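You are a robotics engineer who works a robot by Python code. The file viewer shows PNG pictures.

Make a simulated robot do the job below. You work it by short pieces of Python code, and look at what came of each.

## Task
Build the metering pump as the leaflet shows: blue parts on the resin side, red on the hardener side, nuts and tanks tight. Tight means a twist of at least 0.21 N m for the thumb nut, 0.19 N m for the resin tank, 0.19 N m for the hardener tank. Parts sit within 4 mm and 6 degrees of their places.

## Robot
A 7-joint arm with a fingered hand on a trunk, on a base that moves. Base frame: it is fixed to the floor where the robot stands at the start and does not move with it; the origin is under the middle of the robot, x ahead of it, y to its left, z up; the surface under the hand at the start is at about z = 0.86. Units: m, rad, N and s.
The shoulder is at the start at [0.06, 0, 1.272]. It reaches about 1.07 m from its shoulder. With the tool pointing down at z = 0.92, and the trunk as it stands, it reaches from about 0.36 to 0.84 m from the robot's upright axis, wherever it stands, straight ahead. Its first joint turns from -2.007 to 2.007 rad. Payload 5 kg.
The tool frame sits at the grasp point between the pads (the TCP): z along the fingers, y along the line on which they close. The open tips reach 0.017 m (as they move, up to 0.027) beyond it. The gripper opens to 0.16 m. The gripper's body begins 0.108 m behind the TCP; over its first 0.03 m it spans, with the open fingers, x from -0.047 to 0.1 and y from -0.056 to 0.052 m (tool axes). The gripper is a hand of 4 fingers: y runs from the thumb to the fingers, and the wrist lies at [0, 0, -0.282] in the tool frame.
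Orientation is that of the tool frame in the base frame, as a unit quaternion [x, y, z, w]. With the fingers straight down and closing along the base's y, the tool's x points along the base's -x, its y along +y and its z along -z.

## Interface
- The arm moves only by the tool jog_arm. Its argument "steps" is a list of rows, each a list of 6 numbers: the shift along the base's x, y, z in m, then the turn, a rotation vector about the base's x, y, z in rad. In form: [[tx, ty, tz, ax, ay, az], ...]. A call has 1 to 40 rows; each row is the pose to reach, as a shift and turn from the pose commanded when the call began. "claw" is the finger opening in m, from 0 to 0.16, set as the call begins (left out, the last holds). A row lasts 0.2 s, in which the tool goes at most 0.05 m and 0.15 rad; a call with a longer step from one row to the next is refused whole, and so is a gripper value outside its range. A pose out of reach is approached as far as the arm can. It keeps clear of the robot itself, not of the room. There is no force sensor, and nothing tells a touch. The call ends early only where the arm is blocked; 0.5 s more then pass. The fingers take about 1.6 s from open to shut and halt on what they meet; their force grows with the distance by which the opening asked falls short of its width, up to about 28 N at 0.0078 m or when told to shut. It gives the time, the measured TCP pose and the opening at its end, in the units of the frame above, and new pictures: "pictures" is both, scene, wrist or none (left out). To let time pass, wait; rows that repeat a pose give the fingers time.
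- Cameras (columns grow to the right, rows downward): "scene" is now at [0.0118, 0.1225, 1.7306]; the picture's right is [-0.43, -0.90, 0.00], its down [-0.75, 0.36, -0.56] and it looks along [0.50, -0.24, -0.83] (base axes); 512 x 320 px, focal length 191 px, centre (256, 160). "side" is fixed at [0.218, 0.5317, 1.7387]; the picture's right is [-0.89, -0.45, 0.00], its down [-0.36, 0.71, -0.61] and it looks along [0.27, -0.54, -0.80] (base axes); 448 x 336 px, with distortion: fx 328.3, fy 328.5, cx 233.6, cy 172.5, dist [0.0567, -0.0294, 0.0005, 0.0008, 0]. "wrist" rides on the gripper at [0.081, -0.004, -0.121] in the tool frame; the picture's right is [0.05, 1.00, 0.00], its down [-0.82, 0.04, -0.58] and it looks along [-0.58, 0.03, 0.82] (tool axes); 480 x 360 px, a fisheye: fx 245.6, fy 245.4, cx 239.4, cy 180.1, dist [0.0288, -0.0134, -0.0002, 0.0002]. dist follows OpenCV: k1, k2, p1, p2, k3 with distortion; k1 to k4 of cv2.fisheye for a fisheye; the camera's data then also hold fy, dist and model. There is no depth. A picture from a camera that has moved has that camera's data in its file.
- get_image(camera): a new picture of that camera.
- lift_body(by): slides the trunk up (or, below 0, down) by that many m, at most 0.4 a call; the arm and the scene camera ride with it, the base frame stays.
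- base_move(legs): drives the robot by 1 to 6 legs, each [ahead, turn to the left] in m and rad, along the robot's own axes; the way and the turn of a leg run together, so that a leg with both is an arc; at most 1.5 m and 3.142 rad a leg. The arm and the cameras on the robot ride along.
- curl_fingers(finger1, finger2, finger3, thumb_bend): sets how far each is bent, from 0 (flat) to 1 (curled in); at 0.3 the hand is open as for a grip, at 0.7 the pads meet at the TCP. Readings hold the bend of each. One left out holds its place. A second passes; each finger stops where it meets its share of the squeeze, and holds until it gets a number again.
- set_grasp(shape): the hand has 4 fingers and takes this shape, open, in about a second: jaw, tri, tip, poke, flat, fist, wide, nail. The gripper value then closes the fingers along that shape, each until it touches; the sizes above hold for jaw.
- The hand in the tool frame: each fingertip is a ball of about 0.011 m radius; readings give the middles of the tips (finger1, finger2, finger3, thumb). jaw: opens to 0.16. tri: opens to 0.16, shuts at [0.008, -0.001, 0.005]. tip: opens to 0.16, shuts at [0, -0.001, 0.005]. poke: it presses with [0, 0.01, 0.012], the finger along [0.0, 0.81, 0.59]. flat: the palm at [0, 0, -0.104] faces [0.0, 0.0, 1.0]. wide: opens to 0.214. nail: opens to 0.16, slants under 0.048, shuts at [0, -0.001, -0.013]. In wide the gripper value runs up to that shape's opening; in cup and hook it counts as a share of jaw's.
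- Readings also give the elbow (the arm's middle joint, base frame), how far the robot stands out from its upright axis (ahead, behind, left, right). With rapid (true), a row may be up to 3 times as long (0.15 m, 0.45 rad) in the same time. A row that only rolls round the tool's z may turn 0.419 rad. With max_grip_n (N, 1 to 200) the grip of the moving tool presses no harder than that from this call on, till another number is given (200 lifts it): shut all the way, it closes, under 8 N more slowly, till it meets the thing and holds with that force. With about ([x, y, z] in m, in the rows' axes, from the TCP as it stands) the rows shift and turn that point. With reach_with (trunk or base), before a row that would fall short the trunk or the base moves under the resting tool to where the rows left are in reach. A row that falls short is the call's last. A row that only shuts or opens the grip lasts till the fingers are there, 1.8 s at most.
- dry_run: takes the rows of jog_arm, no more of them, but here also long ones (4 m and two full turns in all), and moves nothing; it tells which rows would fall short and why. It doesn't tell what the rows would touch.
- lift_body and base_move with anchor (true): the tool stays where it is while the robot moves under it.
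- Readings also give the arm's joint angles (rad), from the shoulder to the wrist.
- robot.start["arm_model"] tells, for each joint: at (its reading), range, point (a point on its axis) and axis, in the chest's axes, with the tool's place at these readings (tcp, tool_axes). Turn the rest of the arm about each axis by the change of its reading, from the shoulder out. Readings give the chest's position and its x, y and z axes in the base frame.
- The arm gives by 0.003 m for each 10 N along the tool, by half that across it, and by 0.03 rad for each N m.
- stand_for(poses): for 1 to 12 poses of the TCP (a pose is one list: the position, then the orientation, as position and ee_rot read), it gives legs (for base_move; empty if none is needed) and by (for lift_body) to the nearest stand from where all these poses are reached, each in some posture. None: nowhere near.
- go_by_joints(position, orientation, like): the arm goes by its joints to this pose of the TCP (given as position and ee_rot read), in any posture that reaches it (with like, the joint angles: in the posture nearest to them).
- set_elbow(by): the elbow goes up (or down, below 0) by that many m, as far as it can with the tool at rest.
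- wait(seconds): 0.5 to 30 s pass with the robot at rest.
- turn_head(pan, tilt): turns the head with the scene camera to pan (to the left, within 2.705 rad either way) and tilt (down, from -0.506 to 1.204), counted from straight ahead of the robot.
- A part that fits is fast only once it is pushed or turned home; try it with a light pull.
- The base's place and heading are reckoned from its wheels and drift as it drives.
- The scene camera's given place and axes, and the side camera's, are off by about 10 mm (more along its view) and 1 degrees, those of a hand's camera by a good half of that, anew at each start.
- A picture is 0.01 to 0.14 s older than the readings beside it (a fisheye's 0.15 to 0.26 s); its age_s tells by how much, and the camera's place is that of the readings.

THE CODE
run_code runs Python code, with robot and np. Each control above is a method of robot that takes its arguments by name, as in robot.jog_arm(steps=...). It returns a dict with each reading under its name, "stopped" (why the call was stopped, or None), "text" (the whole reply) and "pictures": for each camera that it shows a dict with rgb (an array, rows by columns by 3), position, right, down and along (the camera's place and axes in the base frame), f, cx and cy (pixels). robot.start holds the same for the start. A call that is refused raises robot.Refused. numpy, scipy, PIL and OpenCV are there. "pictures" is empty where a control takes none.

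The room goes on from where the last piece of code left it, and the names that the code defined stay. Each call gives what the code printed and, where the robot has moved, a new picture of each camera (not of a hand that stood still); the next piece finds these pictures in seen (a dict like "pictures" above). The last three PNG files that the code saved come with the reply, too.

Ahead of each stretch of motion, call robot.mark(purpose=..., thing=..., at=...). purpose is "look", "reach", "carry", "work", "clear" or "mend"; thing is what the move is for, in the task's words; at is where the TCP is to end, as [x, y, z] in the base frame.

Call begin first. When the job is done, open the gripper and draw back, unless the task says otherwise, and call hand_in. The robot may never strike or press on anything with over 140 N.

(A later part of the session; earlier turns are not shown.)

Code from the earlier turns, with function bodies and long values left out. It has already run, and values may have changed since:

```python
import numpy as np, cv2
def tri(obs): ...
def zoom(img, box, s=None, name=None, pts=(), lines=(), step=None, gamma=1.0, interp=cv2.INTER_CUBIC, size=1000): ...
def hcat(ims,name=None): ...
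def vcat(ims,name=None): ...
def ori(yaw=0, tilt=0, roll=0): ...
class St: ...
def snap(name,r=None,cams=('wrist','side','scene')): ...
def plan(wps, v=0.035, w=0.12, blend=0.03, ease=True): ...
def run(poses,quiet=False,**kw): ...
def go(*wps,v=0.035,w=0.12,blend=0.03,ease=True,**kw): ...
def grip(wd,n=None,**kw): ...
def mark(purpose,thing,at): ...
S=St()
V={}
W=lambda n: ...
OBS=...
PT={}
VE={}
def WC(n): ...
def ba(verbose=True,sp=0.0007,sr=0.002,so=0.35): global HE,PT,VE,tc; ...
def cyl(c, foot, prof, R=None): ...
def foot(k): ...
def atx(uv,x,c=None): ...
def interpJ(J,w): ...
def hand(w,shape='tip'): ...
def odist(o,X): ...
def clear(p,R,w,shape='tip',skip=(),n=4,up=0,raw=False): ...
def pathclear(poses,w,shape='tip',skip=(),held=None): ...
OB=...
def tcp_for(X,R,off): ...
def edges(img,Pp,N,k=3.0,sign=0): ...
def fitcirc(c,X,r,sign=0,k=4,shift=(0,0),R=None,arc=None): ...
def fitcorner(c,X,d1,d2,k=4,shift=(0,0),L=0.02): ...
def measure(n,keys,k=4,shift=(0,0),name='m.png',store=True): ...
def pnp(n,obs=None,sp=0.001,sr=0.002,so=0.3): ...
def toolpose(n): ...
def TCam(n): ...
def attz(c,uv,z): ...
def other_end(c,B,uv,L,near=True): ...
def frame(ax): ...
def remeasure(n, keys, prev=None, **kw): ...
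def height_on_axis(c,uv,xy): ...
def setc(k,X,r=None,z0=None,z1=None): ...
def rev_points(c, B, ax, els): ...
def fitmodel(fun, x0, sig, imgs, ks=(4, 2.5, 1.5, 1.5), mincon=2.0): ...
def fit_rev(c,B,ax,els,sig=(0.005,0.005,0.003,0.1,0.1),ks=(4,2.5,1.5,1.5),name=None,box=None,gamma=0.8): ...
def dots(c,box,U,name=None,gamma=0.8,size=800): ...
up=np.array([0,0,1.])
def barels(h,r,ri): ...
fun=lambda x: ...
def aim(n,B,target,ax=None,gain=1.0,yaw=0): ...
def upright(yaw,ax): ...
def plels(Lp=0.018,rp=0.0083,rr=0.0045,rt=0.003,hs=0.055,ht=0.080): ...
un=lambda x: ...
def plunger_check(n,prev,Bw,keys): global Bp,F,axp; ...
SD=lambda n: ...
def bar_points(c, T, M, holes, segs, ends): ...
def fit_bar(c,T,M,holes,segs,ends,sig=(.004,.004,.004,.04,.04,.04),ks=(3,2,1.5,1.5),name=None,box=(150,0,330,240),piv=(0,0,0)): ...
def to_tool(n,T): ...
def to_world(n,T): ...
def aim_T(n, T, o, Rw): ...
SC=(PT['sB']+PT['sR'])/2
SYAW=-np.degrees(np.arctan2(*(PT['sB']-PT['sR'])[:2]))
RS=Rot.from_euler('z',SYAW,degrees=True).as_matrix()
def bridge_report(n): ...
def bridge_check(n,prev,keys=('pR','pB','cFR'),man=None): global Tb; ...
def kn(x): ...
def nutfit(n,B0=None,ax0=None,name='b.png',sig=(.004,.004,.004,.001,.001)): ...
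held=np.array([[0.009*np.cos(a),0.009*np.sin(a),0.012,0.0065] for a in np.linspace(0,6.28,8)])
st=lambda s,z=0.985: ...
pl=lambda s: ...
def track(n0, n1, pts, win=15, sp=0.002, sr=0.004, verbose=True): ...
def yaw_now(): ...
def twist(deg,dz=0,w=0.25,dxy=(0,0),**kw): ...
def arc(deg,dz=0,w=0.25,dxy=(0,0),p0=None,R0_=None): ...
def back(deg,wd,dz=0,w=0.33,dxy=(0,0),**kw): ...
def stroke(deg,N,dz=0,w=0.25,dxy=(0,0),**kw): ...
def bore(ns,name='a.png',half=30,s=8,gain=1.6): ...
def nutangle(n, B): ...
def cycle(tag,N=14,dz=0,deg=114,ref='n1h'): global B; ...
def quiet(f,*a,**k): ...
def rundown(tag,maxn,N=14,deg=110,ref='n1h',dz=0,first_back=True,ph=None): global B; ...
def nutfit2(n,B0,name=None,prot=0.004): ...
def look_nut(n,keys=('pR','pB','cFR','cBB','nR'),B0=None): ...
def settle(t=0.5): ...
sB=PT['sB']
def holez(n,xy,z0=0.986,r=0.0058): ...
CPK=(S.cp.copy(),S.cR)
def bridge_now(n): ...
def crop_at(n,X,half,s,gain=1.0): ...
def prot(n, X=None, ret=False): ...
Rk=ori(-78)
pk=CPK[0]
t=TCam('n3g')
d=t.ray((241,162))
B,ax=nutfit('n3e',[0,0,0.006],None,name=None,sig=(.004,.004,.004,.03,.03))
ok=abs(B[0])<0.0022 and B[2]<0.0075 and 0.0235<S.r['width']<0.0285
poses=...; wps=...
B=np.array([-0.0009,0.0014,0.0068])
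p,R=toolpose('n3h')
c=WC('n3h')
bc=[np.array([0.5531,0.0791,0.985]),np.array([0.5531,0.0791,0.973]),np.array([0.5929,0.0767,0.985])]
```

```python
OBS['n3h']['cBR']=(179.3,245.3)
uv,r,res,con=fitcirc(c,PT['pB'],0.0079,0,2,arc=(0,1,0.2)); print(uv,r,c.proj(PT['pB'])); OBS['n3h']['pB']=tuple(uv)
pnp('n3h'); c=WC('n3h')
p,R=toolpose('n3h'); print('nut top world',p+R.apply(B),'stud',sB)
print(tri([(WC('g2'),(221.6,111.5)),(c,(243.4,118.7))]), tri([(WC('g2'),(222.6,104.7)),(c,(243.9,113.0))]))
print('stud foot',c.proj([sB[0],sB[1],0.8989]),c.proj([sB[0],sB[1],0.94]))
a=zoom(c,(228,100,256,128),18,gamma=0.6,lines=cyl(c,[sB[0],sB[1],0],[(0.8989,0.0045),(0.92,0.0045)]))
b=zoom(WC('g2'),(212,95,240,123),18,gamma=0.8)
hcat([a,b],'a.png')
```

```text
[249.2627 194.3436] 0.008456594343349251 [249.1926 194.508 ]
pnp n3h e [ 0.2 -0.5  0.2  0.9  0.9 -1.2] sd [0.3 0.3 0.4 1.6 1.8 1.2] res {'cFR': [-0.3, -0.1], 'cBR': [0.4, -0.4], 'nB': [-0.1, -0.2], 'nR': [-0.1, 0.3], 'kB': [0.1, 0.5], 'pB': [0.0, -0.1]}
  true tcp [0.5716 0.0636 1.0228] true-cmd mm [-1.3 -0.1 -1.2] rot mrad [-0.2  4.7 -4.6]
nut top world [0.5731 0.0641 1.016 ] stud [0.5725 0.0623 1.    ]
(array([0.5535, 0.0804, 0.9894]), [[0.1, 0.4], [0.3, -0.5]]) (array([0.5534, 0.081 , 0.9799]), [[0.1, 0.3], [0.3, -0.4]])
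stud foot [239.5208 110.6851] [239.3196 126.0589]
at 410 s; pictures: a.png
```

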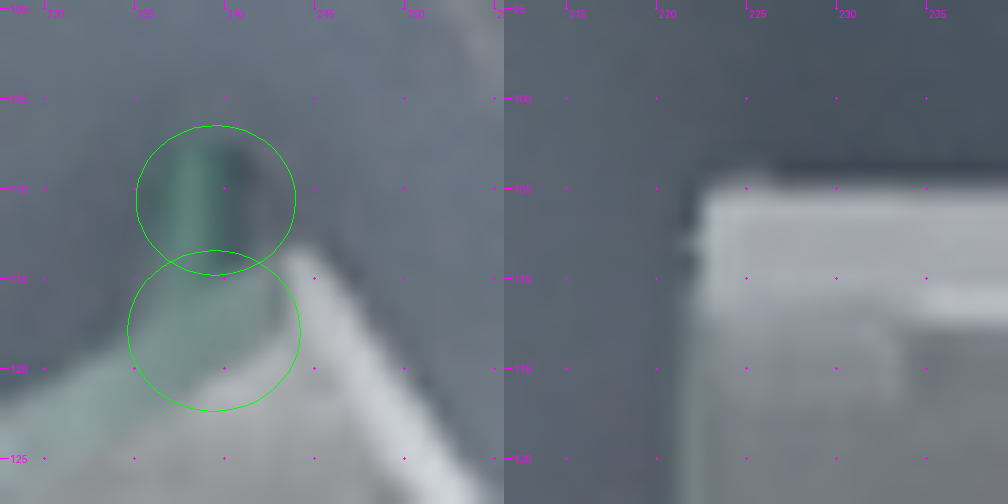

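```python
p1=S.cp+[-0.0006,-0.0018,0.0003]; p2=p1+[0,0,-0.009]
go((p1,S.cR),(p2,S.cR),v=0.002,blend=0.001); settle()
LMB=[(PT['cFR'],up,0.012),(PT['nR'],up,0.008),(PT['nB'],up,0.008),(PT['kB'],up,0.015),(np.array([0.4995,0.0945,0.866]),up,0.010),(PT['leafR'],up,0.02),(PT['cBR'],up,0.006),(np.array([0.691,0.2387,0.884]),up,0.02),(np.array([0.755,0.32,0.89]),up,0.02)]
snap('n3i'); p,R=track('n3h','n3i',LMB)
B2,ax2=nutfit('n3i',B,ax,sig=(.004,.004,.004,.08,.08))
print('nut top world',p+R.apply(B2),'axis',R.apply(ax2))
```

```text
t=412.0 stop None p [0.5706 0.062  1.0157] err mm [-1.7  0.1  0.4] rot err mrad [-3.8  1.3 -4.6] w 0.0242 bend [0.28, 0.64, 0.27, 0.64]
   tips [[0.0292, 0.0947, 0.0048], [0.0001, 0.0228, 0.0051], [-0.0299, 0.0943, 0.0051], [0.0, -0.0249, 0.0038]] J [0.374, 0.653, 0.618, 1.906, -0.771, 0.881, -0.564] chest [0.0005, 0.0001, 1.2728]
track n3i 7 pts, res 0.09 true tcp [0.5715 0.061  1.0149] true-cmd [-0.8 -0.9 -0.4] rot [-0.4  3.2 -5.9]
fit B [-0.0007  0.0014  0.0068] ax [-0.0057  0.0001 -1.    ] sd [ 0.3  0.1  0.5 14.8 17.4] res 0.15
nut top world [0.573  0.0617 1.008 ] axis [ 0.0077 -0.0031  1.    ]
at 413 s; pictures: scene, wrist, side, b.png
```

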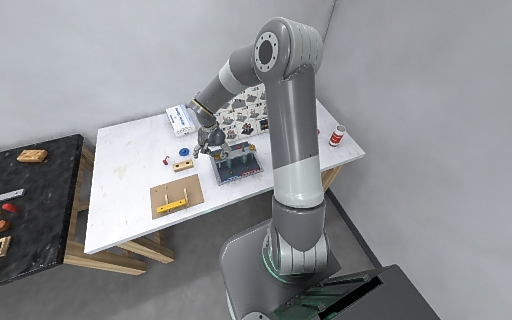

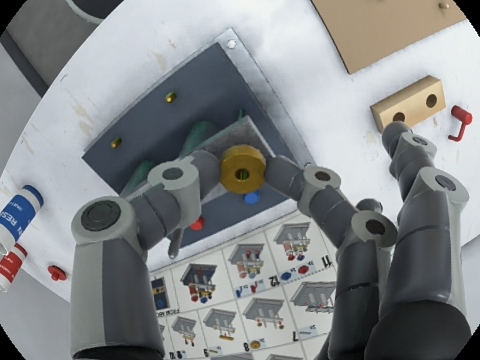

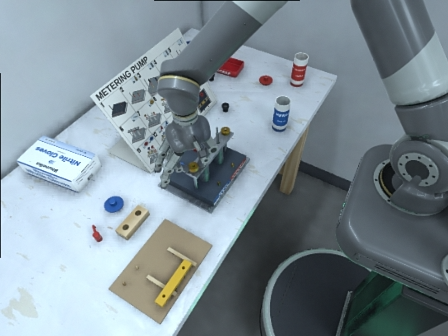

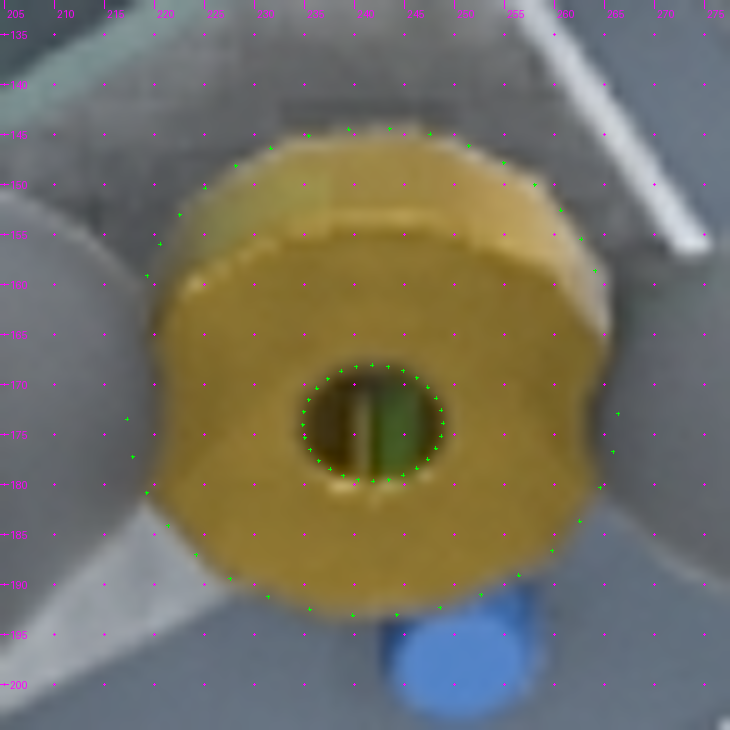

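```python
go((S.cp+[-0.0003,0.0004,-0.0068],S.cR),v=0.002,ease=False); settle()
snap('n3j'); p,R=track('n3h','n3j',LMB)
B,ax=nutfit('n3j',B,ax,sig=(.004,.004,.004,.08,.08))
print('nut top world',p+R.apply(B),'axis',R.apply(ax),nutangle('n3j',B),S.cp)
```

```text
t=413.8 stop None p [0.5711 0.0637 1.0103] err mm [-0.9  1.4  1.8] rot err mrad [-3.8  1.3 -4.6] w 0.0247 bend [0.28, 0.64, 0.27, 0.64]
   tips [[0.0292, 0.0947, 0.0048], [0.0001, 0.0228, 0.0051], [-0.0308, 0.0933, 0.0041], [0.0002, -0.0238, 0.0045]] J [0.367, 0.661, 0.611, 1.908, -0.777, 0.869, -0.553] chest [0.0005, -0.0, 1.2728]
track n3j 8 pts, res 0.18 true tcp [0.5715 0.0611 1.0094] true-cmd [-0.5 -1.2  0.9] rot [ 0.7  5.9 -6.9]
fit B [-0.001   0.0015  0.0062] ax [ 0.0209 -0.0227 -0.9995] sd [ 0.3  0.1  0.5 14.7 18.8] res 0.18
nut top world [0.5732 0.0616 1.0032] axis [-0.0247 -0.005   0.9997] (np.float64(7.1), np.float64(13.5), 0.14) [0.572  0.0623 1.0085]
at 414 s; pictures: scene, wrist, side, b.png
```

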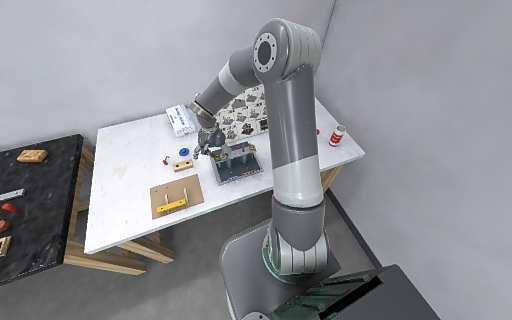

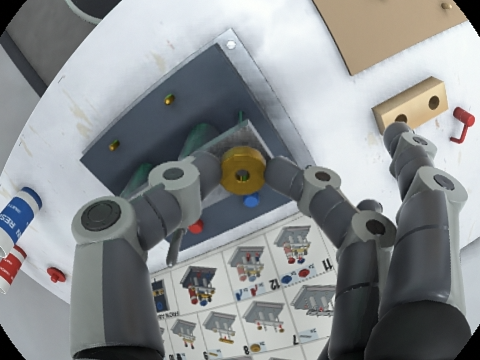

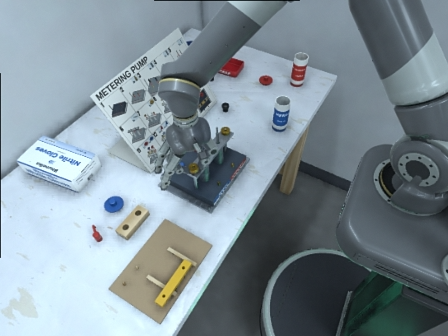

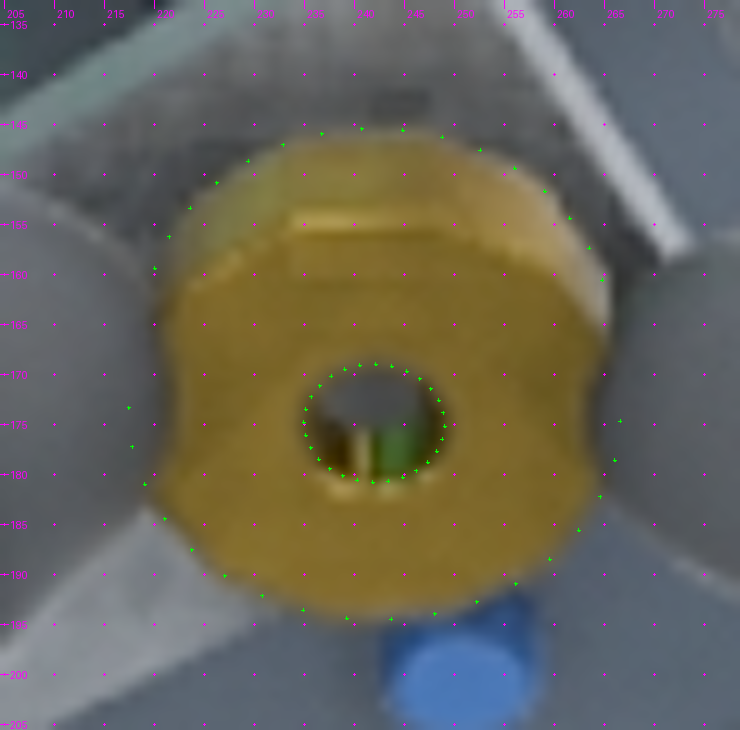

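```python
mark('work','thumb nut',S.cp)
TURN={'B':0.0}
def lookB(n,wait=True):
    global B
    if wait: settle()
    snap(n); VE[n]=VE['n3j'].copy(); p,R=track('n3h',n,LMB,verbose=False)
    B,_=quiet(nutfit,n,[-0.0005,0.001,0.005],[0,0,-1.],name=None); ph=nutangle(n,B)
    return p,R,ph
twist(-113,-0.0003,0.25,dxy=(0.001,0.002),quiet=True); print(S.r['stopped'],S.p-S.cp); snap('n3k')
back(113,0.042,-0.0007,w=0.36,dxy=(0,-0.0008),quiet=True); p,R,ph=lookB('n3l')
lag=(ph[1]-13.5+113+8)%30-8; TURN['B']+=113-lag; PH=ph[1]
print('tcp',p,'B',np.round(B*1000,1),'nut top',p+R.apply(B),ph,'lag',lag,TURN)
hcat([zoom(W('n3k'),(100,40,380,280),2,step=0),bore(['n3j','n3l'],None,s=7)],'a.png')
```

```text
None [ 0.0004 -0.0013  0.0009]
tcp [0.5723 0.0628 1.007 ] B [-0.8 -0.4  4. ] nut top [0.5727 0.062  1.003 ] (np.float64(28.9), np.float64(22.2), 0.16) lag 1.6999999999999886 {'B': np.float64(111.30000000000001)}
at 420 s; pictures: scene, wrist, side, a.png
```

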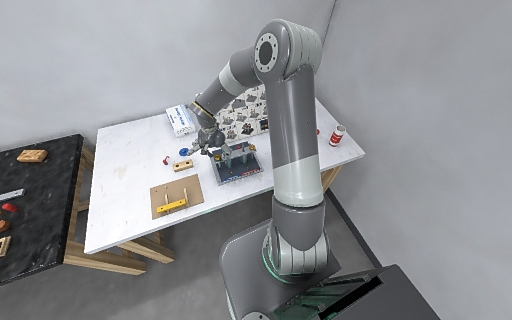

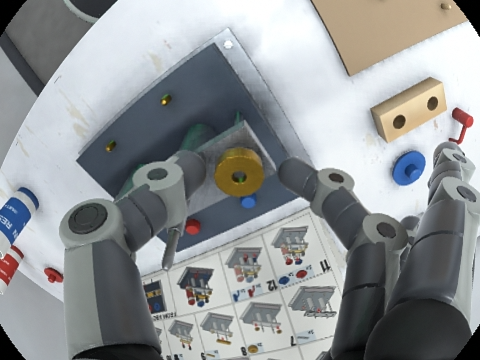

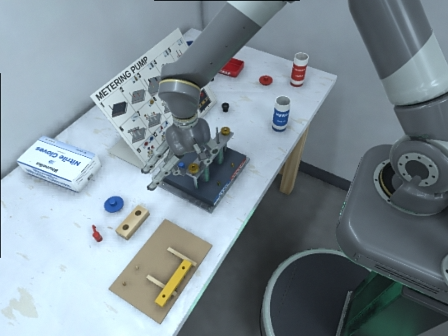

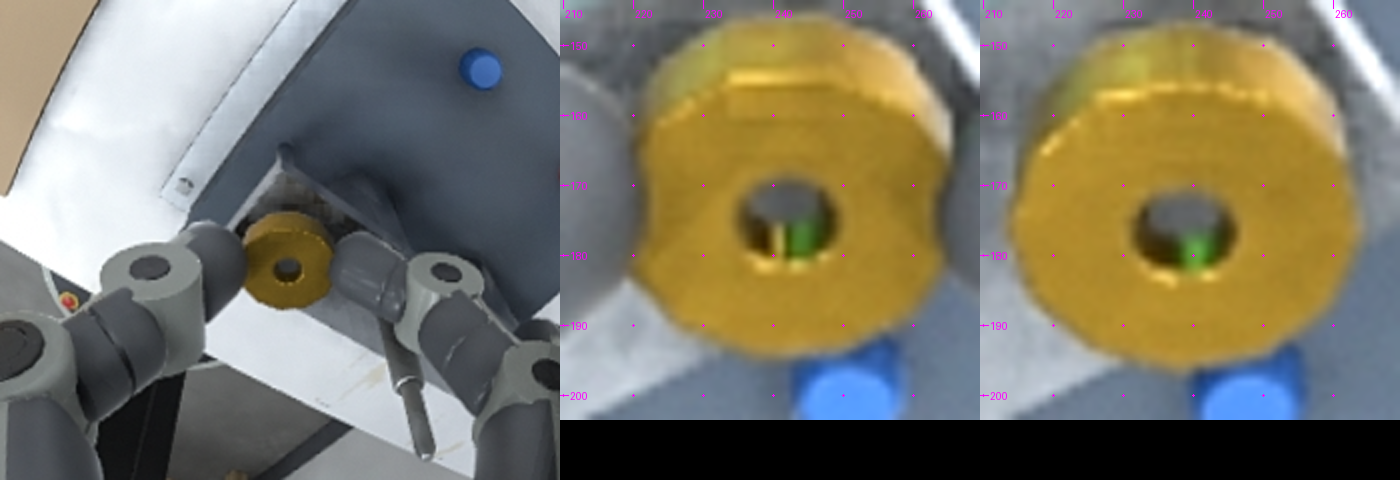

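```python
def cornerz(n):
    c=WC(n); best=None
    X0=np.array([0.5534,0.0802,0.986]); d1=RS@np.array([1.,0,0]); d2=RS@np.array([0,-1.,0])
    # outer silhouette corner = lower corner of the bridge's end
    uv,_,res,con=fitcorner(c,X0-[0,0,0.010],d1,d2,k=4,L=0.014)
    X,off=height_on_axis(c,uv,X0); return round(X[2],4),np.round(off,1),round(con)
def downB(tag,cnt,N=16,dz=-0.0002,deg=113):
    global PH
    for i in range(cnt):
        n='%s%d'%(tag,i)
        stroke(-deg,N,dz,w=0.3,quiet=True); e=(S.R*S.cR.inv()).as_rotvec()*1000; w_=S.r['width']; err=np.round((S.p-S.cp)*1000,1); snap(n+'e')
        if S.r['stopped']: print('stopped'); return False
        back(deg,0.042,0,w=0.36,quiet=True); p,R,ph=lookB(n,False)
        lag=(ph[1]-PH+deg+8)%30-8; TURN['B']+=deg-lag; PH=ph[1]
        print(n,'end err',err,'yaw %.0f w %.4f'%(e[2],w_),'| tcp z %.4f'%p[2],'B',np.round(B*1000,1),'lag %.1f'%lag,'turn %.0f'%TURN['B'],'corner',cornerz(n),'blob',prot(n))
        if lag>10 or np.abs(err[:2]).max()>3.2: return False
    return True
print(cornerz('n3h'),cornerz('n3l'),cornerz('n2h'))
downB('n3m',7)
```

```text
(np.float64(0.9782), array([0.3, 0.5]), 40) (np.float64(0.9777), array([0.2, 0.3]), 34) (np.float64(0.9854), array([-1.1, -1.8]), 12)
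n3m0 end err [ 0.4  1.  -0.5] yaw -8 w 0.0254 | tcp z 1.0065 B [-1.2 -0.1  3.9] lag 2.9 turn 221 corner (np.float64(0.98), array([0.2, 0.4]), 41) blob 10.5
n3m1 end err [ 1.7 -0.2 -1.9] yaw -8 w 0.0249 | tcp z 1.0062 B [ 0.1 -0.1  4. ] lag 4.9 turn 330 corner (np.float64(0.9769), array([-0. , -0.1]), 39) blob 10.5
n3m2 end err [ 1.4 -1.4 -0.5] yaw -10 w 0.0262 | tcp z 1.0057 B [-0.9 -0.2  4.1] lag 5.0 turn 438 corner (np.float64(0.981), array([0.4, 0.5]), 41) blob 10.6
n3m3 end err [15.4 10.5  1.5] yaw 12 w 0.0069 | tcp z 1.0059 B [-1.2 -0.3  5.1] lag -2.9 turn 553 corner (np.float64(0.9769), array([0.3, 0.4]), 41) blob 10.5
at 444 s; pictures: scene, wrist, side
```

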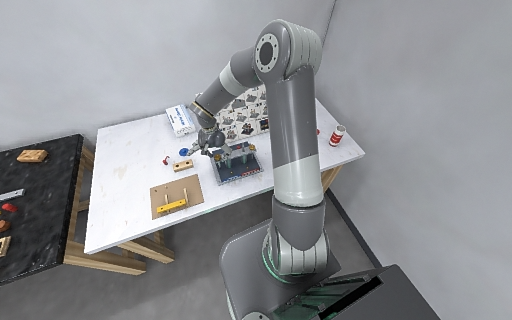

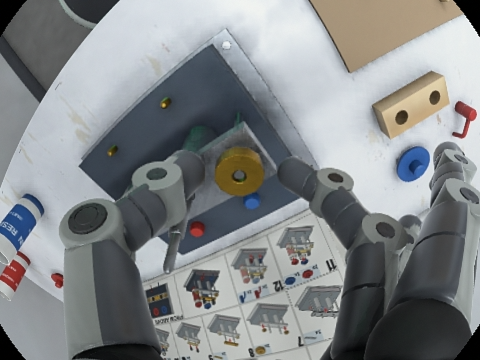

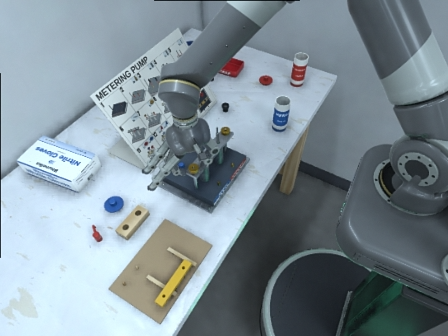

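```python
hcat([zoom(W(n),(120,70,400,290),3,step=20,gamma=0.8) for n in('n3m2e','n3m3e')],'a.png')
hcat([zoom(SD(n),(160,125,230,200),9,step=10,gamma=0.85) for n in('n3m2e','n3m3e')],'b.png')
for n in('n3m1e','n3m2e','n3m3e','n3m3'): r=V[n]['r']; print(n,V[n]['cp'],V[n]['p'],r['stopped'],r['width'],r['fingertips'],r['joint angles'],r['chest position'],r['robot x, y, heading'],r['clock'])
```

```text
n3m1e [0.573  0.0635 1.0071] [0.5747 0.0633 1.0052] None 0.0249 [[0.0304, 0.0947, 0.0035], [-0.0008, 0.0238, 0.0062], [-0.0296, 0.0962, 0.0032], [-0.0005, -0.0234, 0.004]] [0.04, 0.588, 0.199, 1.902, -0.38, 0.777, 1.154] [0.0009, -0.0008, 1.2723] [-0.0009, -0.0004, 0.0] 429.1
n3m2e [0.573  0.0635 1.0069] [0.5744 0.0621 1.0064] None 0.0262 [[0.029, 0.0952, 0.005], [-0.0001, 0.0223, 0.0062], [-0.03, 0.1004, 0.0031], [-0.0005, -0.024, 0.0025]] [0.04, 0.585, 0.201, 1.908, -0.386, 0.771, 1.162] [-0.0001, 0.0008, 1.2709] [-0.0009, -0.0004, 0.0] 435.3
n3m3e [0.573  0.0635 1.0067] [0.5884 0.074  1.0082] None 0.0069 [[0.0295, 0.0951, 0.0038], [0.0003, 0.0085, 0.004], [-0.029, 0.094, 0.0055], [0.0002, -0.0114, 0.0011]] [0.042, 0.597, 0.213, 1.878, -0.38, 0.771, 1.145] [0.0049, 0.0018, 1.2712] [-0.0006, -0.0004, -0.002] 441.3
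n3m3 [0.573  0.0635 1.0067] [0.5718 0.0639 1.0074] None 0.0418 [[0.0298, 0.1242, -0.015], [0.0004, 0.032, 0.0061], [-0.0297, 0.1234, -0.0125], [0.0002, -0.0341, 0.0036]] [0.38, 0.675, 0.63, 1.906, -0.799, 0.869, -0.541] [0.0004, -0.0002, 1.2716] [-0.0009, -0.0004, 0.0] 443.9
at 444 s; pictures: a.png, b.png
```

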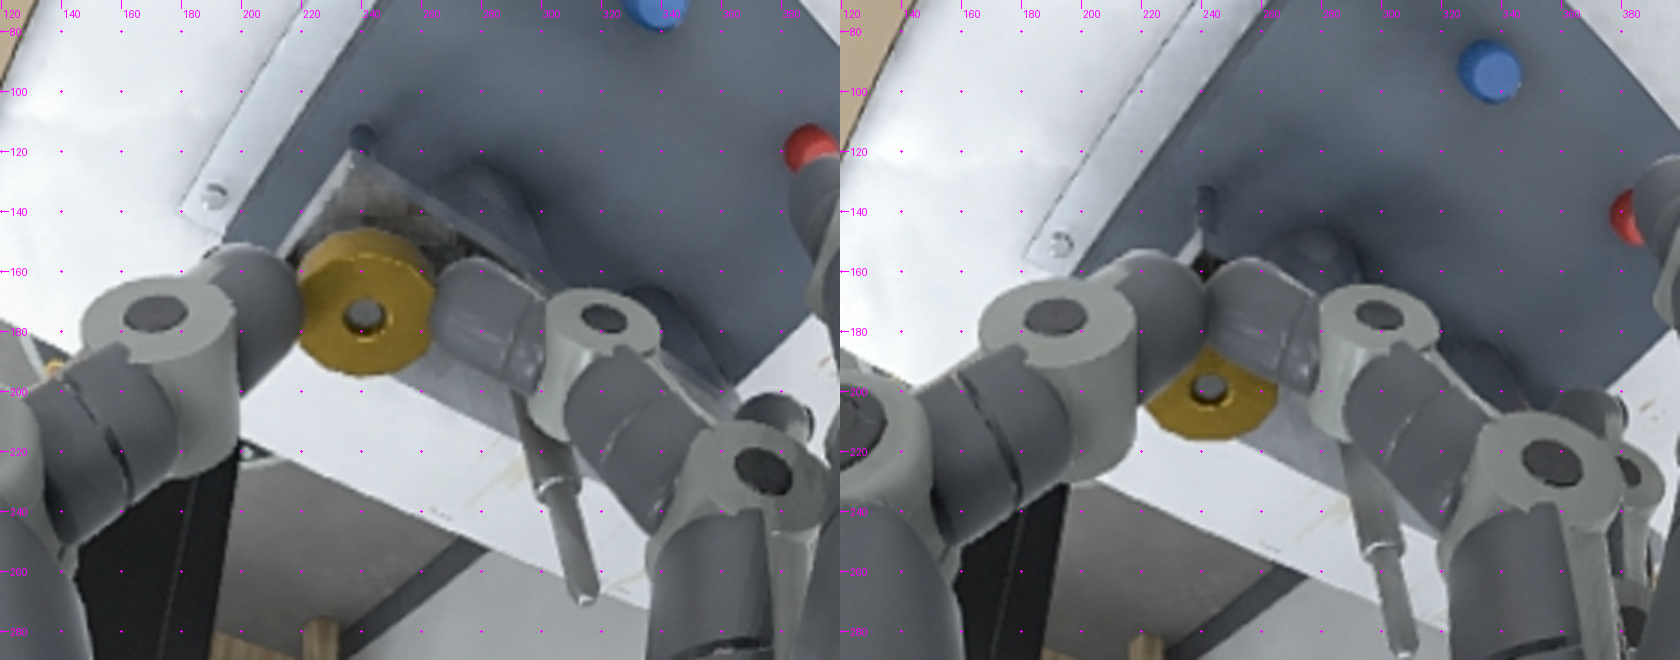

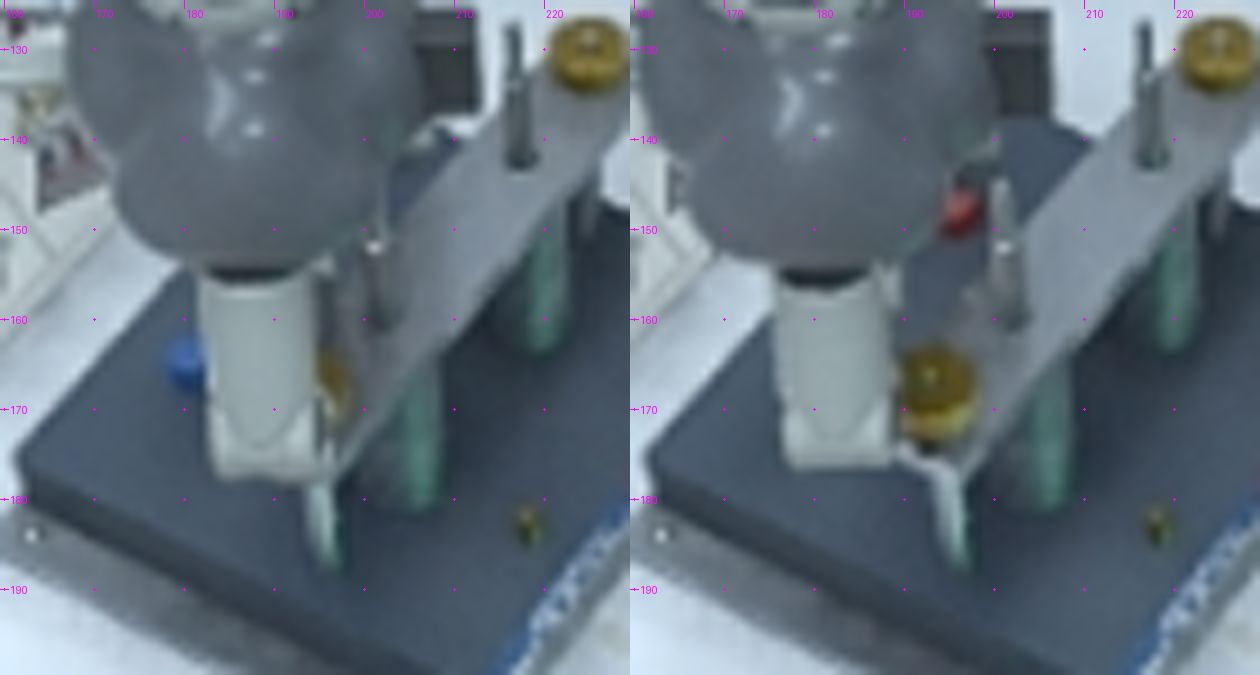

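```python
p,R,ph=lookB('n3n'); print(p,B,p+R.apply(B),ph,cornerz('n3n'),cornerz('n3l'))
vcat([hcat([crop_at(n,np.array([0.5534,0.0802,0.985]),14,12) for n in('n3h','n3l','n3n')]),hcat([crop_at(n,PT['sB'],14,12,1.4) for n in('n3l','n3m2','n3n')])],'a.png')
def shift2(n0,n1,box,cam='side'):
    g=lambda n:cv2.cvtColor(V[n]['pics'][cam]['rgb'],cv2.COLOR_RGB2GRAY).astype(np.float32)
    a,b=g(n0),g(n1); x0,y0,x1,y1=box; X,Y=np.meshgrid(np.arange(x0,x1,0.5),np.arange(y0,y1,0.5)); X=X.astype(np.float32);Y=Y.astype(np.float32)
    A=cv2.remap(a,X,Y,cv2.INTER_CUBIC); A=(A-A.mean())/A.std()
    def f(d):
        Bq=cv2.remap(b,X+np.float32(d[0]),Y+np.float32(d[1]),cv2.INTER_CUBIC); return float(np.mean(A*(Bq-Bq.mean())/Bq.std()))
    best=max((f((i,j)),i,j) for i in np.arange(-2,2.1,0.5) for j in np.arange(-5,2.1,0.5))
    best=max((f((best[1]+i,best[2]+j)),best[1]+i,best[2]+j) for i in np.arange(-.5,.51,1/16) for j in np.arange(-.5,.51,1/16))
    return np.round(best,2)
for n in('n1h','n1w','n1x2','n1y0','n1y1','n1z0','n1A0','n1B0','u0','u8','g2','n3g','n3e'):
    print(n,shift2('n1g',n,(181,168,192,179)),shift2('n1g',n,(192,174,203,183)),'ref',shift2('n1g',n,(176,159,186,169)))
```

```text
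[0.5723 0.0623 1.0055] [-0.001   0.      0.0047] [0.5731 0.0618 1.0008] (np.float64(21.6), np.float64(29.6), 0.16) (np.float64(0.9793), array([0.3, 0.5]), 45) (np.float64(0.9777), array([0.2, 0.3]), 34)
n1h [ 1.   -0.06  0.06] [1. 0. 0.] ref [0.99 0.   0.  ]
n1w [ 1.   -0.06  0.06] [1. 0. 0.] ref [0.99 0.   0.  ]
n1x2 [ 0.99  0.   -0.5 ] [ 0.99  0.   -0.25] ref [0.99 0.   0.  ]
n1y0 [ 0.99 -0.12 -0.94] [ 0.99 -0.12 -0.75] ref [ 0.99  0.   -0.06]
n1y1 [ 0.98 -0.25 -1.38] [ 0.99 -0.31 -1.38] ref [ 0.98  0.   -0.06]
n1z0 [ 0.98 -0.19 -2.  ] [ 0.98 -0.19 -1.62] ref [ 0.96 -0.06  0.  ]
n1A0 [ 0.97 -0.31 -2.44] [ 0.97 -0.31 -2.12] ref [ 0.93 -0.25 -0.06]
n1B0 [ 0.96 -0.25 -3.31] [ 0.95 -0.38 -2.69] ref [ 0.82 -0.38 -0.19]
u0 [ 0.96 -0.31 -3.44] [ 0.95 -0.31 -2.62] ref [ 0.78 -0.44 -0.19]
u8 [ 0.97 -0.31 -2.31] [ 0.97 -0.38 -2.06] ref [ 0.94 -0.12 -0.12]
g2 [ 0.86  0.   -0.31] [0.92 0.12 0.56] ref [ 0.81 -0.12  0.31]
n3g [ 0.82 -0.62 -1.25] [ 0.71 -0.75  0.81] ref [ 0.82 -0.62  0.19]
n3e [ 0.71 -0.69  0.  ] [ 0.67 -1.19  2.5 ] ref [ 0.63 -0.94  0.25]
at 444 s; pictures: scene, wrist, side, a.png
```

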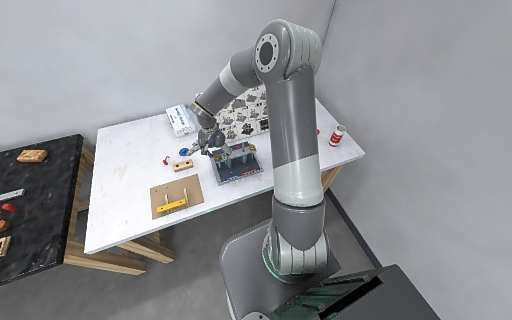

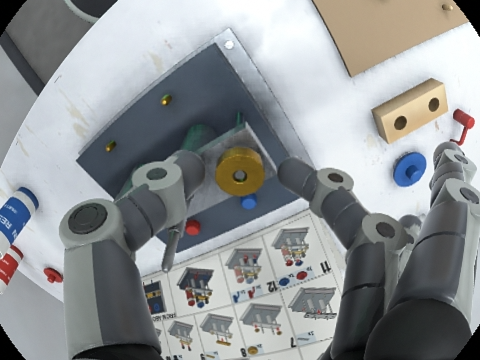

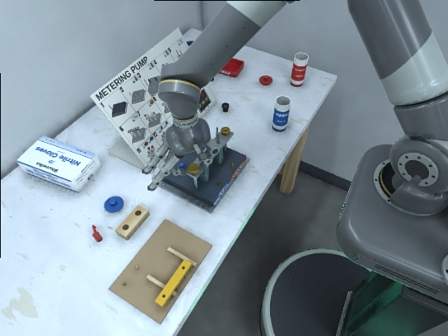

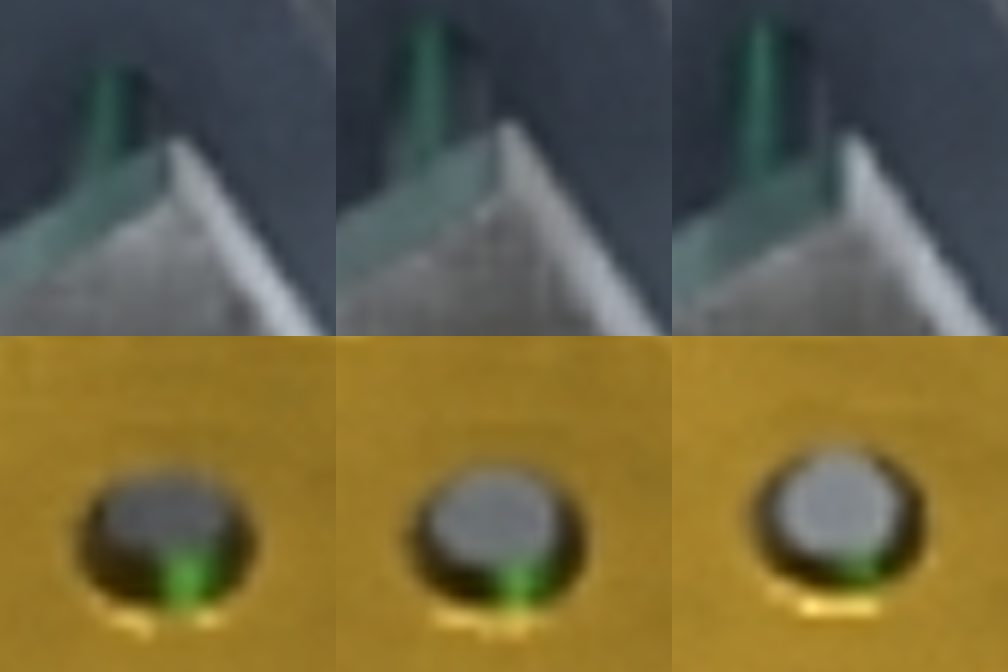

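```python
OB['nutB']=('c',PT['sB'][0],PT['sB'][1],0.015,0.985,1.001)
CB=S.cp.copy(); Ru=ori(-150); tg=np.array([0.5623,-0.1129,1.0058])
wps=[(S.cp+[0,0,0.08],S.cR),((0.567,-0.03,1.10),ori(-95)),(tg+[0,0,0.08],ori(-146)),(tg+[0,0,0.02],Ru),(tg,Ru)]
poses=plan(wps,v=0.026,w=0.14,blend=0.012)
print(pathclear(poses,0.042,'tip',skip=('table',)))
mark('mend','thumb nut',tg); run(poses); settle(); snap('w0'); Bn=nutfit2('w0',[-0.0005,0.001,0.008],None,0.002)
def gauge(n): return shift2('n1g',n,(181,168,189,179))[[0,2]],shift2('n1g',n,(194,176,203,183))[[0,2]]
print(gauge('w0'),gauge('n1w'),gauge('n1x2'),gauge('n1y0'),gauge('n1y1'))
hcat([zoom(SD(n),(178,150,218,192),8,step=10,gamma=0.85) for n in('n1g','w0')],'b.png')
```

```text
bridge/th_tip@21 3 nutR/f2_tip@21 4 nutB/f2_tip@0 6 plR/th_tip@20 7 plB/th_tip@0 9 of 22 rows
t=449.1 stop None p [ 0.5622 -0.1105  1.006 ] err mm [-0.1  2.4  0.2] rot err mrad [-1.9 -0.5 -6. ] w 0.0418 bend [0.02, 0.59, 0.02, 0.59]
   tips [[0.0298, 0.1242, -0.015], [0.0004, 0.032, 0.0061], [-0.0297, 0.1234, -0.0125], [0.0002, -0.0341, 0.0036]] J [0.417, 0.588, 0.246, 1.913, -0.424, 0.773, 0.815] chest [0.0006, -0.0001, 1.2715]
fit B [-0.002   0.004   0.0089] ax [-0.0003  0.0019 -1.    ] sd [0.4 0.1 0.6 1.  1. ] res 0.39
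(array([ 0.98, -0.81]), array([0.98, 0.  ])) (array([1.  , 0.06]), array([1., 0.])) (array([ 0.99, -0.56]), array([ 1.  , -0.19])) (array([ 0.99, -1.  ]), array([ 0.99, -0.69])) (array([ 0.98, -1.44]), array([ 0.99, -1.44]))
at 450 s; pictures: scene, wrist, side, b.png
```

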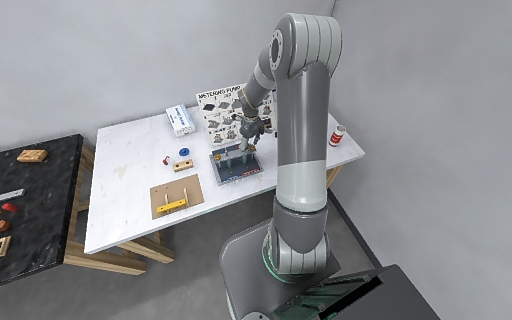

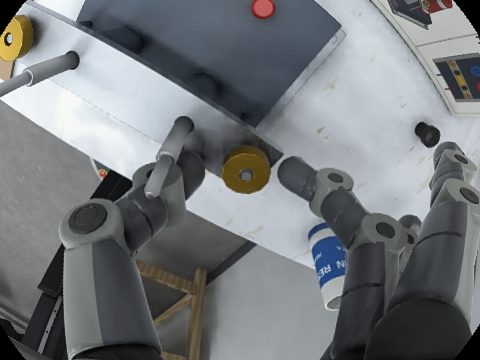

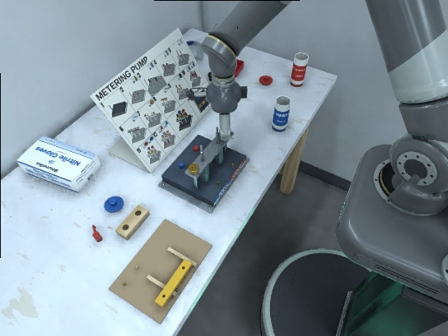

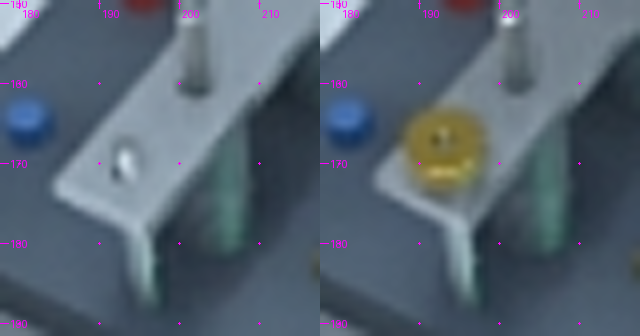

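```python
dd=S.cR.apply([-0.001,0.0028,0.0005]); run([(S.cp+dd,S.cR)],quiet=True)
stroke(113,16,0.0005,w=0.28,dxy=-dd[:2],quiet=True); print(S.p-S.cp,S.r['width']); bridge_now('w1'); print(gauge('w1'),prot('w1'))
hcat([zoom(SD(n),(178,150,218,192),8,step=10,gamma=0.85) for n in('n1g','w0','w1')],'b.png')
```

```text
[-0.0013  0.0002 -0.0004] 0.0226
w1 tcp [ 0.5619 -0.1144  1.0045] B [-4.5  0.7 15.2] phase 22.1 0.7 bridge at B plunger 0.9851 R 0.9823 err [-1.3  0.4 -0.4] w 0.0226
(array([ 0.98, -0.38]), array([0.98, 0.38])) 12.2
at 454 s; pictures: scene, wrist, side, b.png
```

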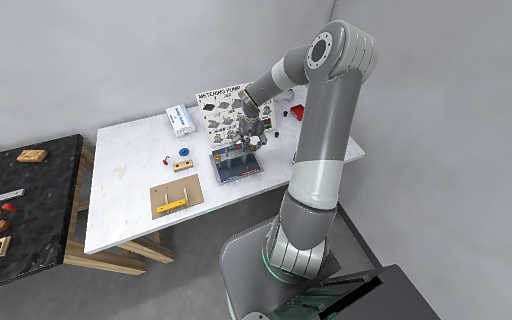

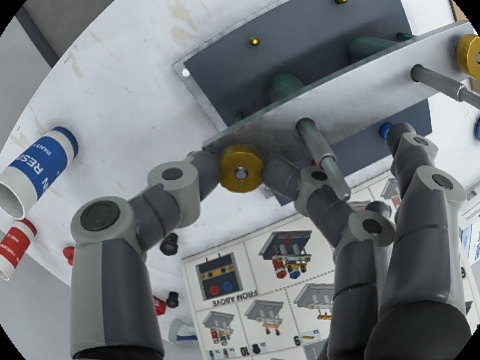

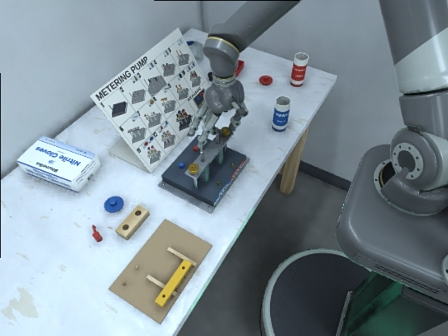

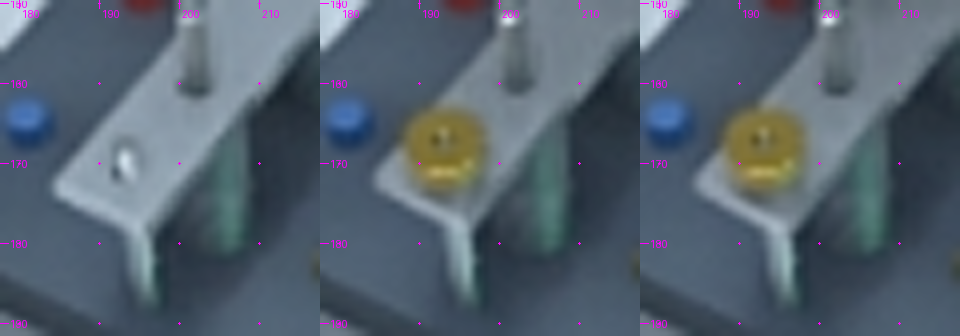

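```python
back(-113,0.042,0,w=0.36,quiet=True); stroke(113,16,0.0002,w=0.28,quiet=True); print(S.p-S.cp,S.r['width']); bridge_now('w2'); print(gauge('w2'),prot('w2'))
print(shift2('w0','w1',(181,168,203,183)),shift2('w1','w2',(181,168,203,183)))
for a_,b_ in(('w0','w1'),('w1','w2')): print(a_,b_,shift2(a_,b_,(181,168,189,179)),shift2(a_,b_,(190,175,203,183)),shift2(a_,b_,(197,156,208,166)))
hcat([zoom(SD(n),(178,150,218,192),8,step=10,gamma=0.85) for n in('n1g','w1','w2')],'b.png')
```

```text
[-0.0019 -0.0017 -0.0007] 0.0226
w2 tcp [ 0.5607 -0.1152  1.0048] B [-5.7  2.2 17. ] phase 28.5 24.8 bridge at B plunger 0.9840 R 0.9817 err [-1.9 -1.6 -0.6] w 0.0226
(array([0.98, 0.12]), array([0.98, 0.56])) 11.7
[0.99 0.   0.31] [0.98 0.   0.25]
w0 w1 [0.99 0.06 0.44] [1.   0.06 0.44] [0.98 0.   0.31]
w1 w2 [0.98 0.   0.5 ] [0.99 0.06 0.31] [0.99 0.   0.19]
at 461 s; pictures: scene, wrist, side, b.png
```

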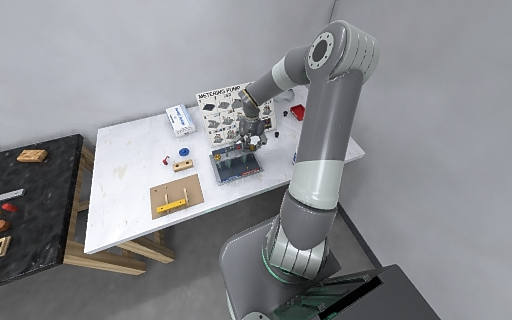

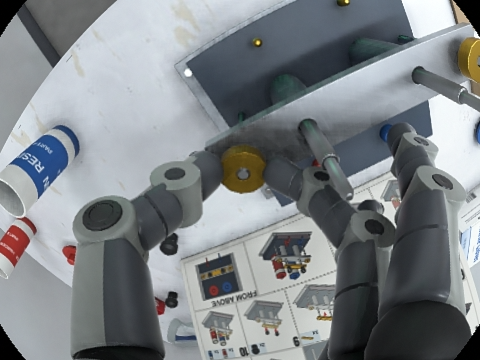

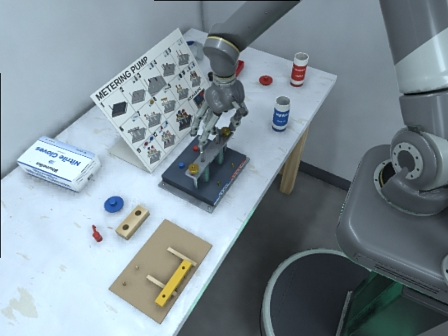

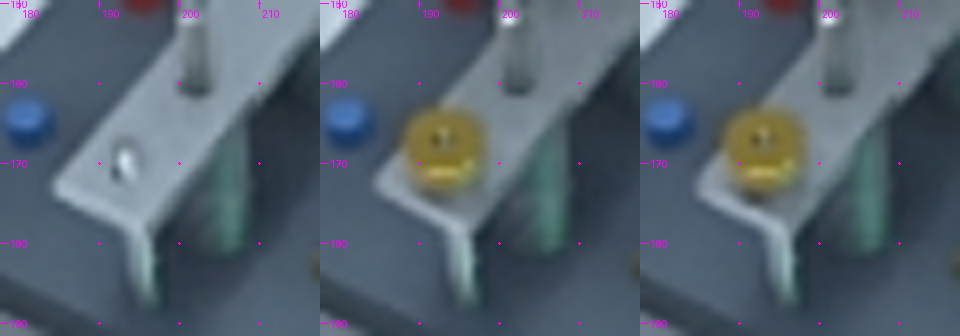

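```python
back(-62,0.042,-0.0004,w=0.36,quiet=True); stroke(62,16,0.0002,w=0.28,quiet=True); print(S.p-S.cp,S.r['width']); bridge_now('w3'); print(gauge('w3'),prot('w3'))
for a_,b_ in(('w2','w3'),): print(a_,b_,shift2(a_,b_,(181,168,189,179)),shift2(a_,b_,(190,175,203,183)),shift2(a_,b_,(197,156,208,166)))
```

```text
[-0.0016  0.0003 -0.0001] 0.0246
w3 tcp [ 0.5597 -0.117   1.0129] B [-1.3  0.8  7.8] phase 29.4 23.5 bridge at B plunger 0.9950 R 0.9891 err [-1.6  0.4 -0.2] w 0.0246
(array([0.98, 0.12]), array([0.98, 0.56])) 11.2
w2 w3 [1. 0. 0.] [1. 0. 0.] [1. 0. 0.]
at 466 s; pictures: scene, wrist, side
```

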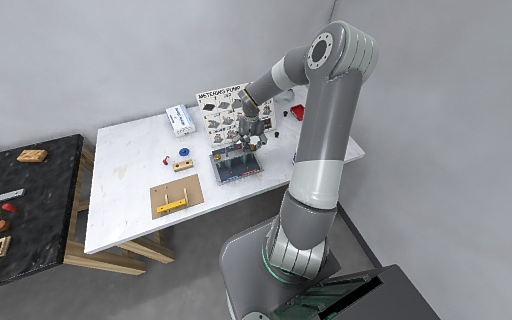

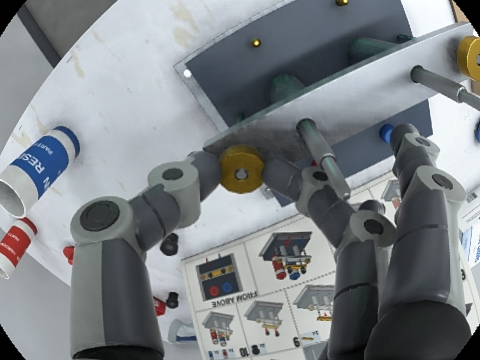

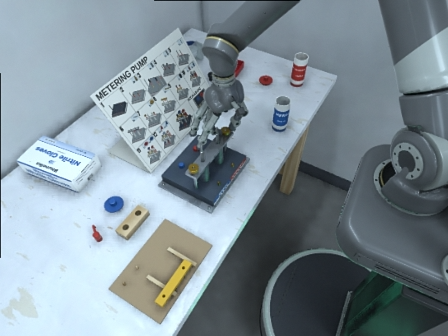

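```python
Rp=ori(-39); tg=np.array([0.5730,0.0635,1.0068])
wps=[(S.cp+[0,0,0.08],S.cR),((0.567,-0.02,1.10),ori(-38)),(tg+[0,0,0.08],Rp),(tg+[0,0,0.02],Rp),(tg,Rp)]
poses=[(S.cp.copy(),S.cR)]+plan(wps,v=0.026,w=0.14,blend=0.012)
print(pathclear(poses[1:],0.042,'tip',skip=('table',)))
mark('reach','thumb nut',tg); run(poses,claw=0.042); p,R,ph=lookB('n3o'); print(p,B,p+R.apply(B),ph,cornerz('n3o'))
```

```text
bridge/th_tip@15 4 nutB/f2_tip@15 4 nutR/f2_tip@0 5 plB/th_tip@15 9 plR/f2_tip@0 10 of 16 rows
t=470.4 stop None p [0.5729 0.0655 1.008 ] err mm [-0.1  2.   1.2] rot err mrad [2.6 1.2 3.6] w 0.0425 bend [0.02, 0.6, 0.02, 0.59]
   tips [[0.0293, 0.1223, -0.013], [-0.0002, 0.0314, 0.0059], [-0.0298, 0.1254, -0.015], [0.0008, -0.0337, 0.0042]] J [0.424, 0.702, 0.691, 1.901, -0.869, 0.899, -0.506] chest [0.0004, 0.0006, 1.2716]
[0.5738 0.0635 1.0061] [-0.0002 -0.0018  0.0051] [0.5728 0.062  1.001 ] (np.float64(20.8), np.float64(0.5), 0.18) (np.float64(0.9746), array([0.4, 0.6]), 36)
at 471 s; pictures: scene, wrist, side
```

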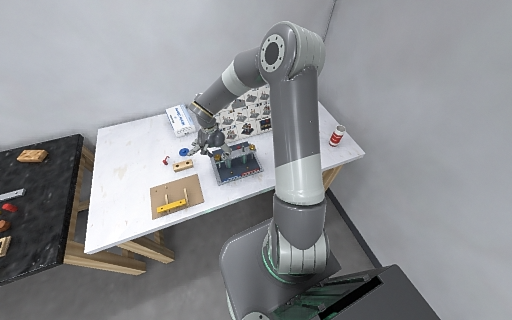

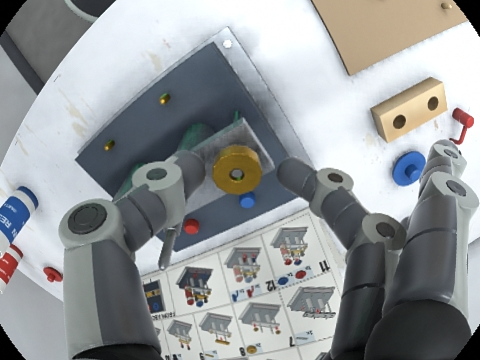

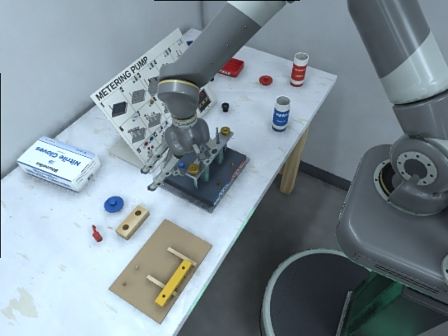

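```python
PH=ph[1]; mark('work','thumb nut',S.cp)
def downB(tag,cnt,N=16,dz=0,deg=113):
    global PH
    for i in range(cnt):
        n='%s%d'%(tag,i)
        stroke(-deg,N,dz,w=0.28,quiet=True); e=(S.R*S.cR.inv()).as_rotvec()*1000; w_=S.r['width']; err=np.round((S.p-S.cp)*1000,1); snap(n+'e')
        if S.r['stopped'] or np.abs(err[:2]).max()>3.2: print('stopped',err); grip(0.042); return False
        back(deg,0.042,0,w=0.36,quiet=True); p,R,ph=lookB(n,False)
        lag=(ph[1]-PH+deg+8)%30-8; TURN['B']+=deg-lag; PH=ph[1]
        print(n,'end err',err,'yaw %.0f w %.4f'%(e[2],w_),'| tcp z %.4f'%p[2],'B',np.round(B*1000,1),'lag %.1f'%lag,'turn %.0f'%TURN['B'],'corner',cornerz(n)[0],'blob',prot(n))
        if lag>10: return False
    return True
run([(S.cp+[-0.0005,-0.0007,0],S.cR)],quiet=True)
downB('n3p',6)
bore(['n3o','n3p5' if 'n3p5' in V else 'n3o'],s=10)
```

```text
n3p0 end err [ 1.2  0.1 -0.5] yaw -8 w 0.0239 | tcp z 1.0063 B [-1.4  0.1  5.4] lag 5.2 turn 661 corner 0.9766 blob 9.7
n3p1 end err [ 1.6  1.  -0.4] yaw -6 w 0.0251 | tcp z 1.0055 B [-1.6  0.6  5.2] lag 2.9 turn 771 corner 0.9789 blob 10.4
n3p2 end err [ 1.5 -1.1 -1.3] yaw -4 w 0.0244 | tcp z 1.0059 B [-1.3  0.6  5.9] lag 2.9 turn 881 corner 0.9751 blob 10.2
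n3p3 end err [ 2.2 -0.4 -0.1] yaw -4 w 0.0265 | tcp z 1.0055 B [-0.8  0.9  5.9] lag 5.7 turn 989 corner 0.9755 blob 10.4
n3p4 end err [ 0.   0.7 -1.5] yaw -6 w 0.0247 | tcp z 1.0061 B [-1.6  0.5  6.9] lag 2.5 turn 1099 corner 0.9755 blob 10.9
n3p5 end err [ 0.3  0.  -0.6] yaw -8 w 0.0261 | tcp z 1.0059 B [0.2 1.6 7.4] lag 2.6 turn 1210 corner 0.9749 blob 11.1
at 509 s; pictures: scene, wrist, side, a.png
```

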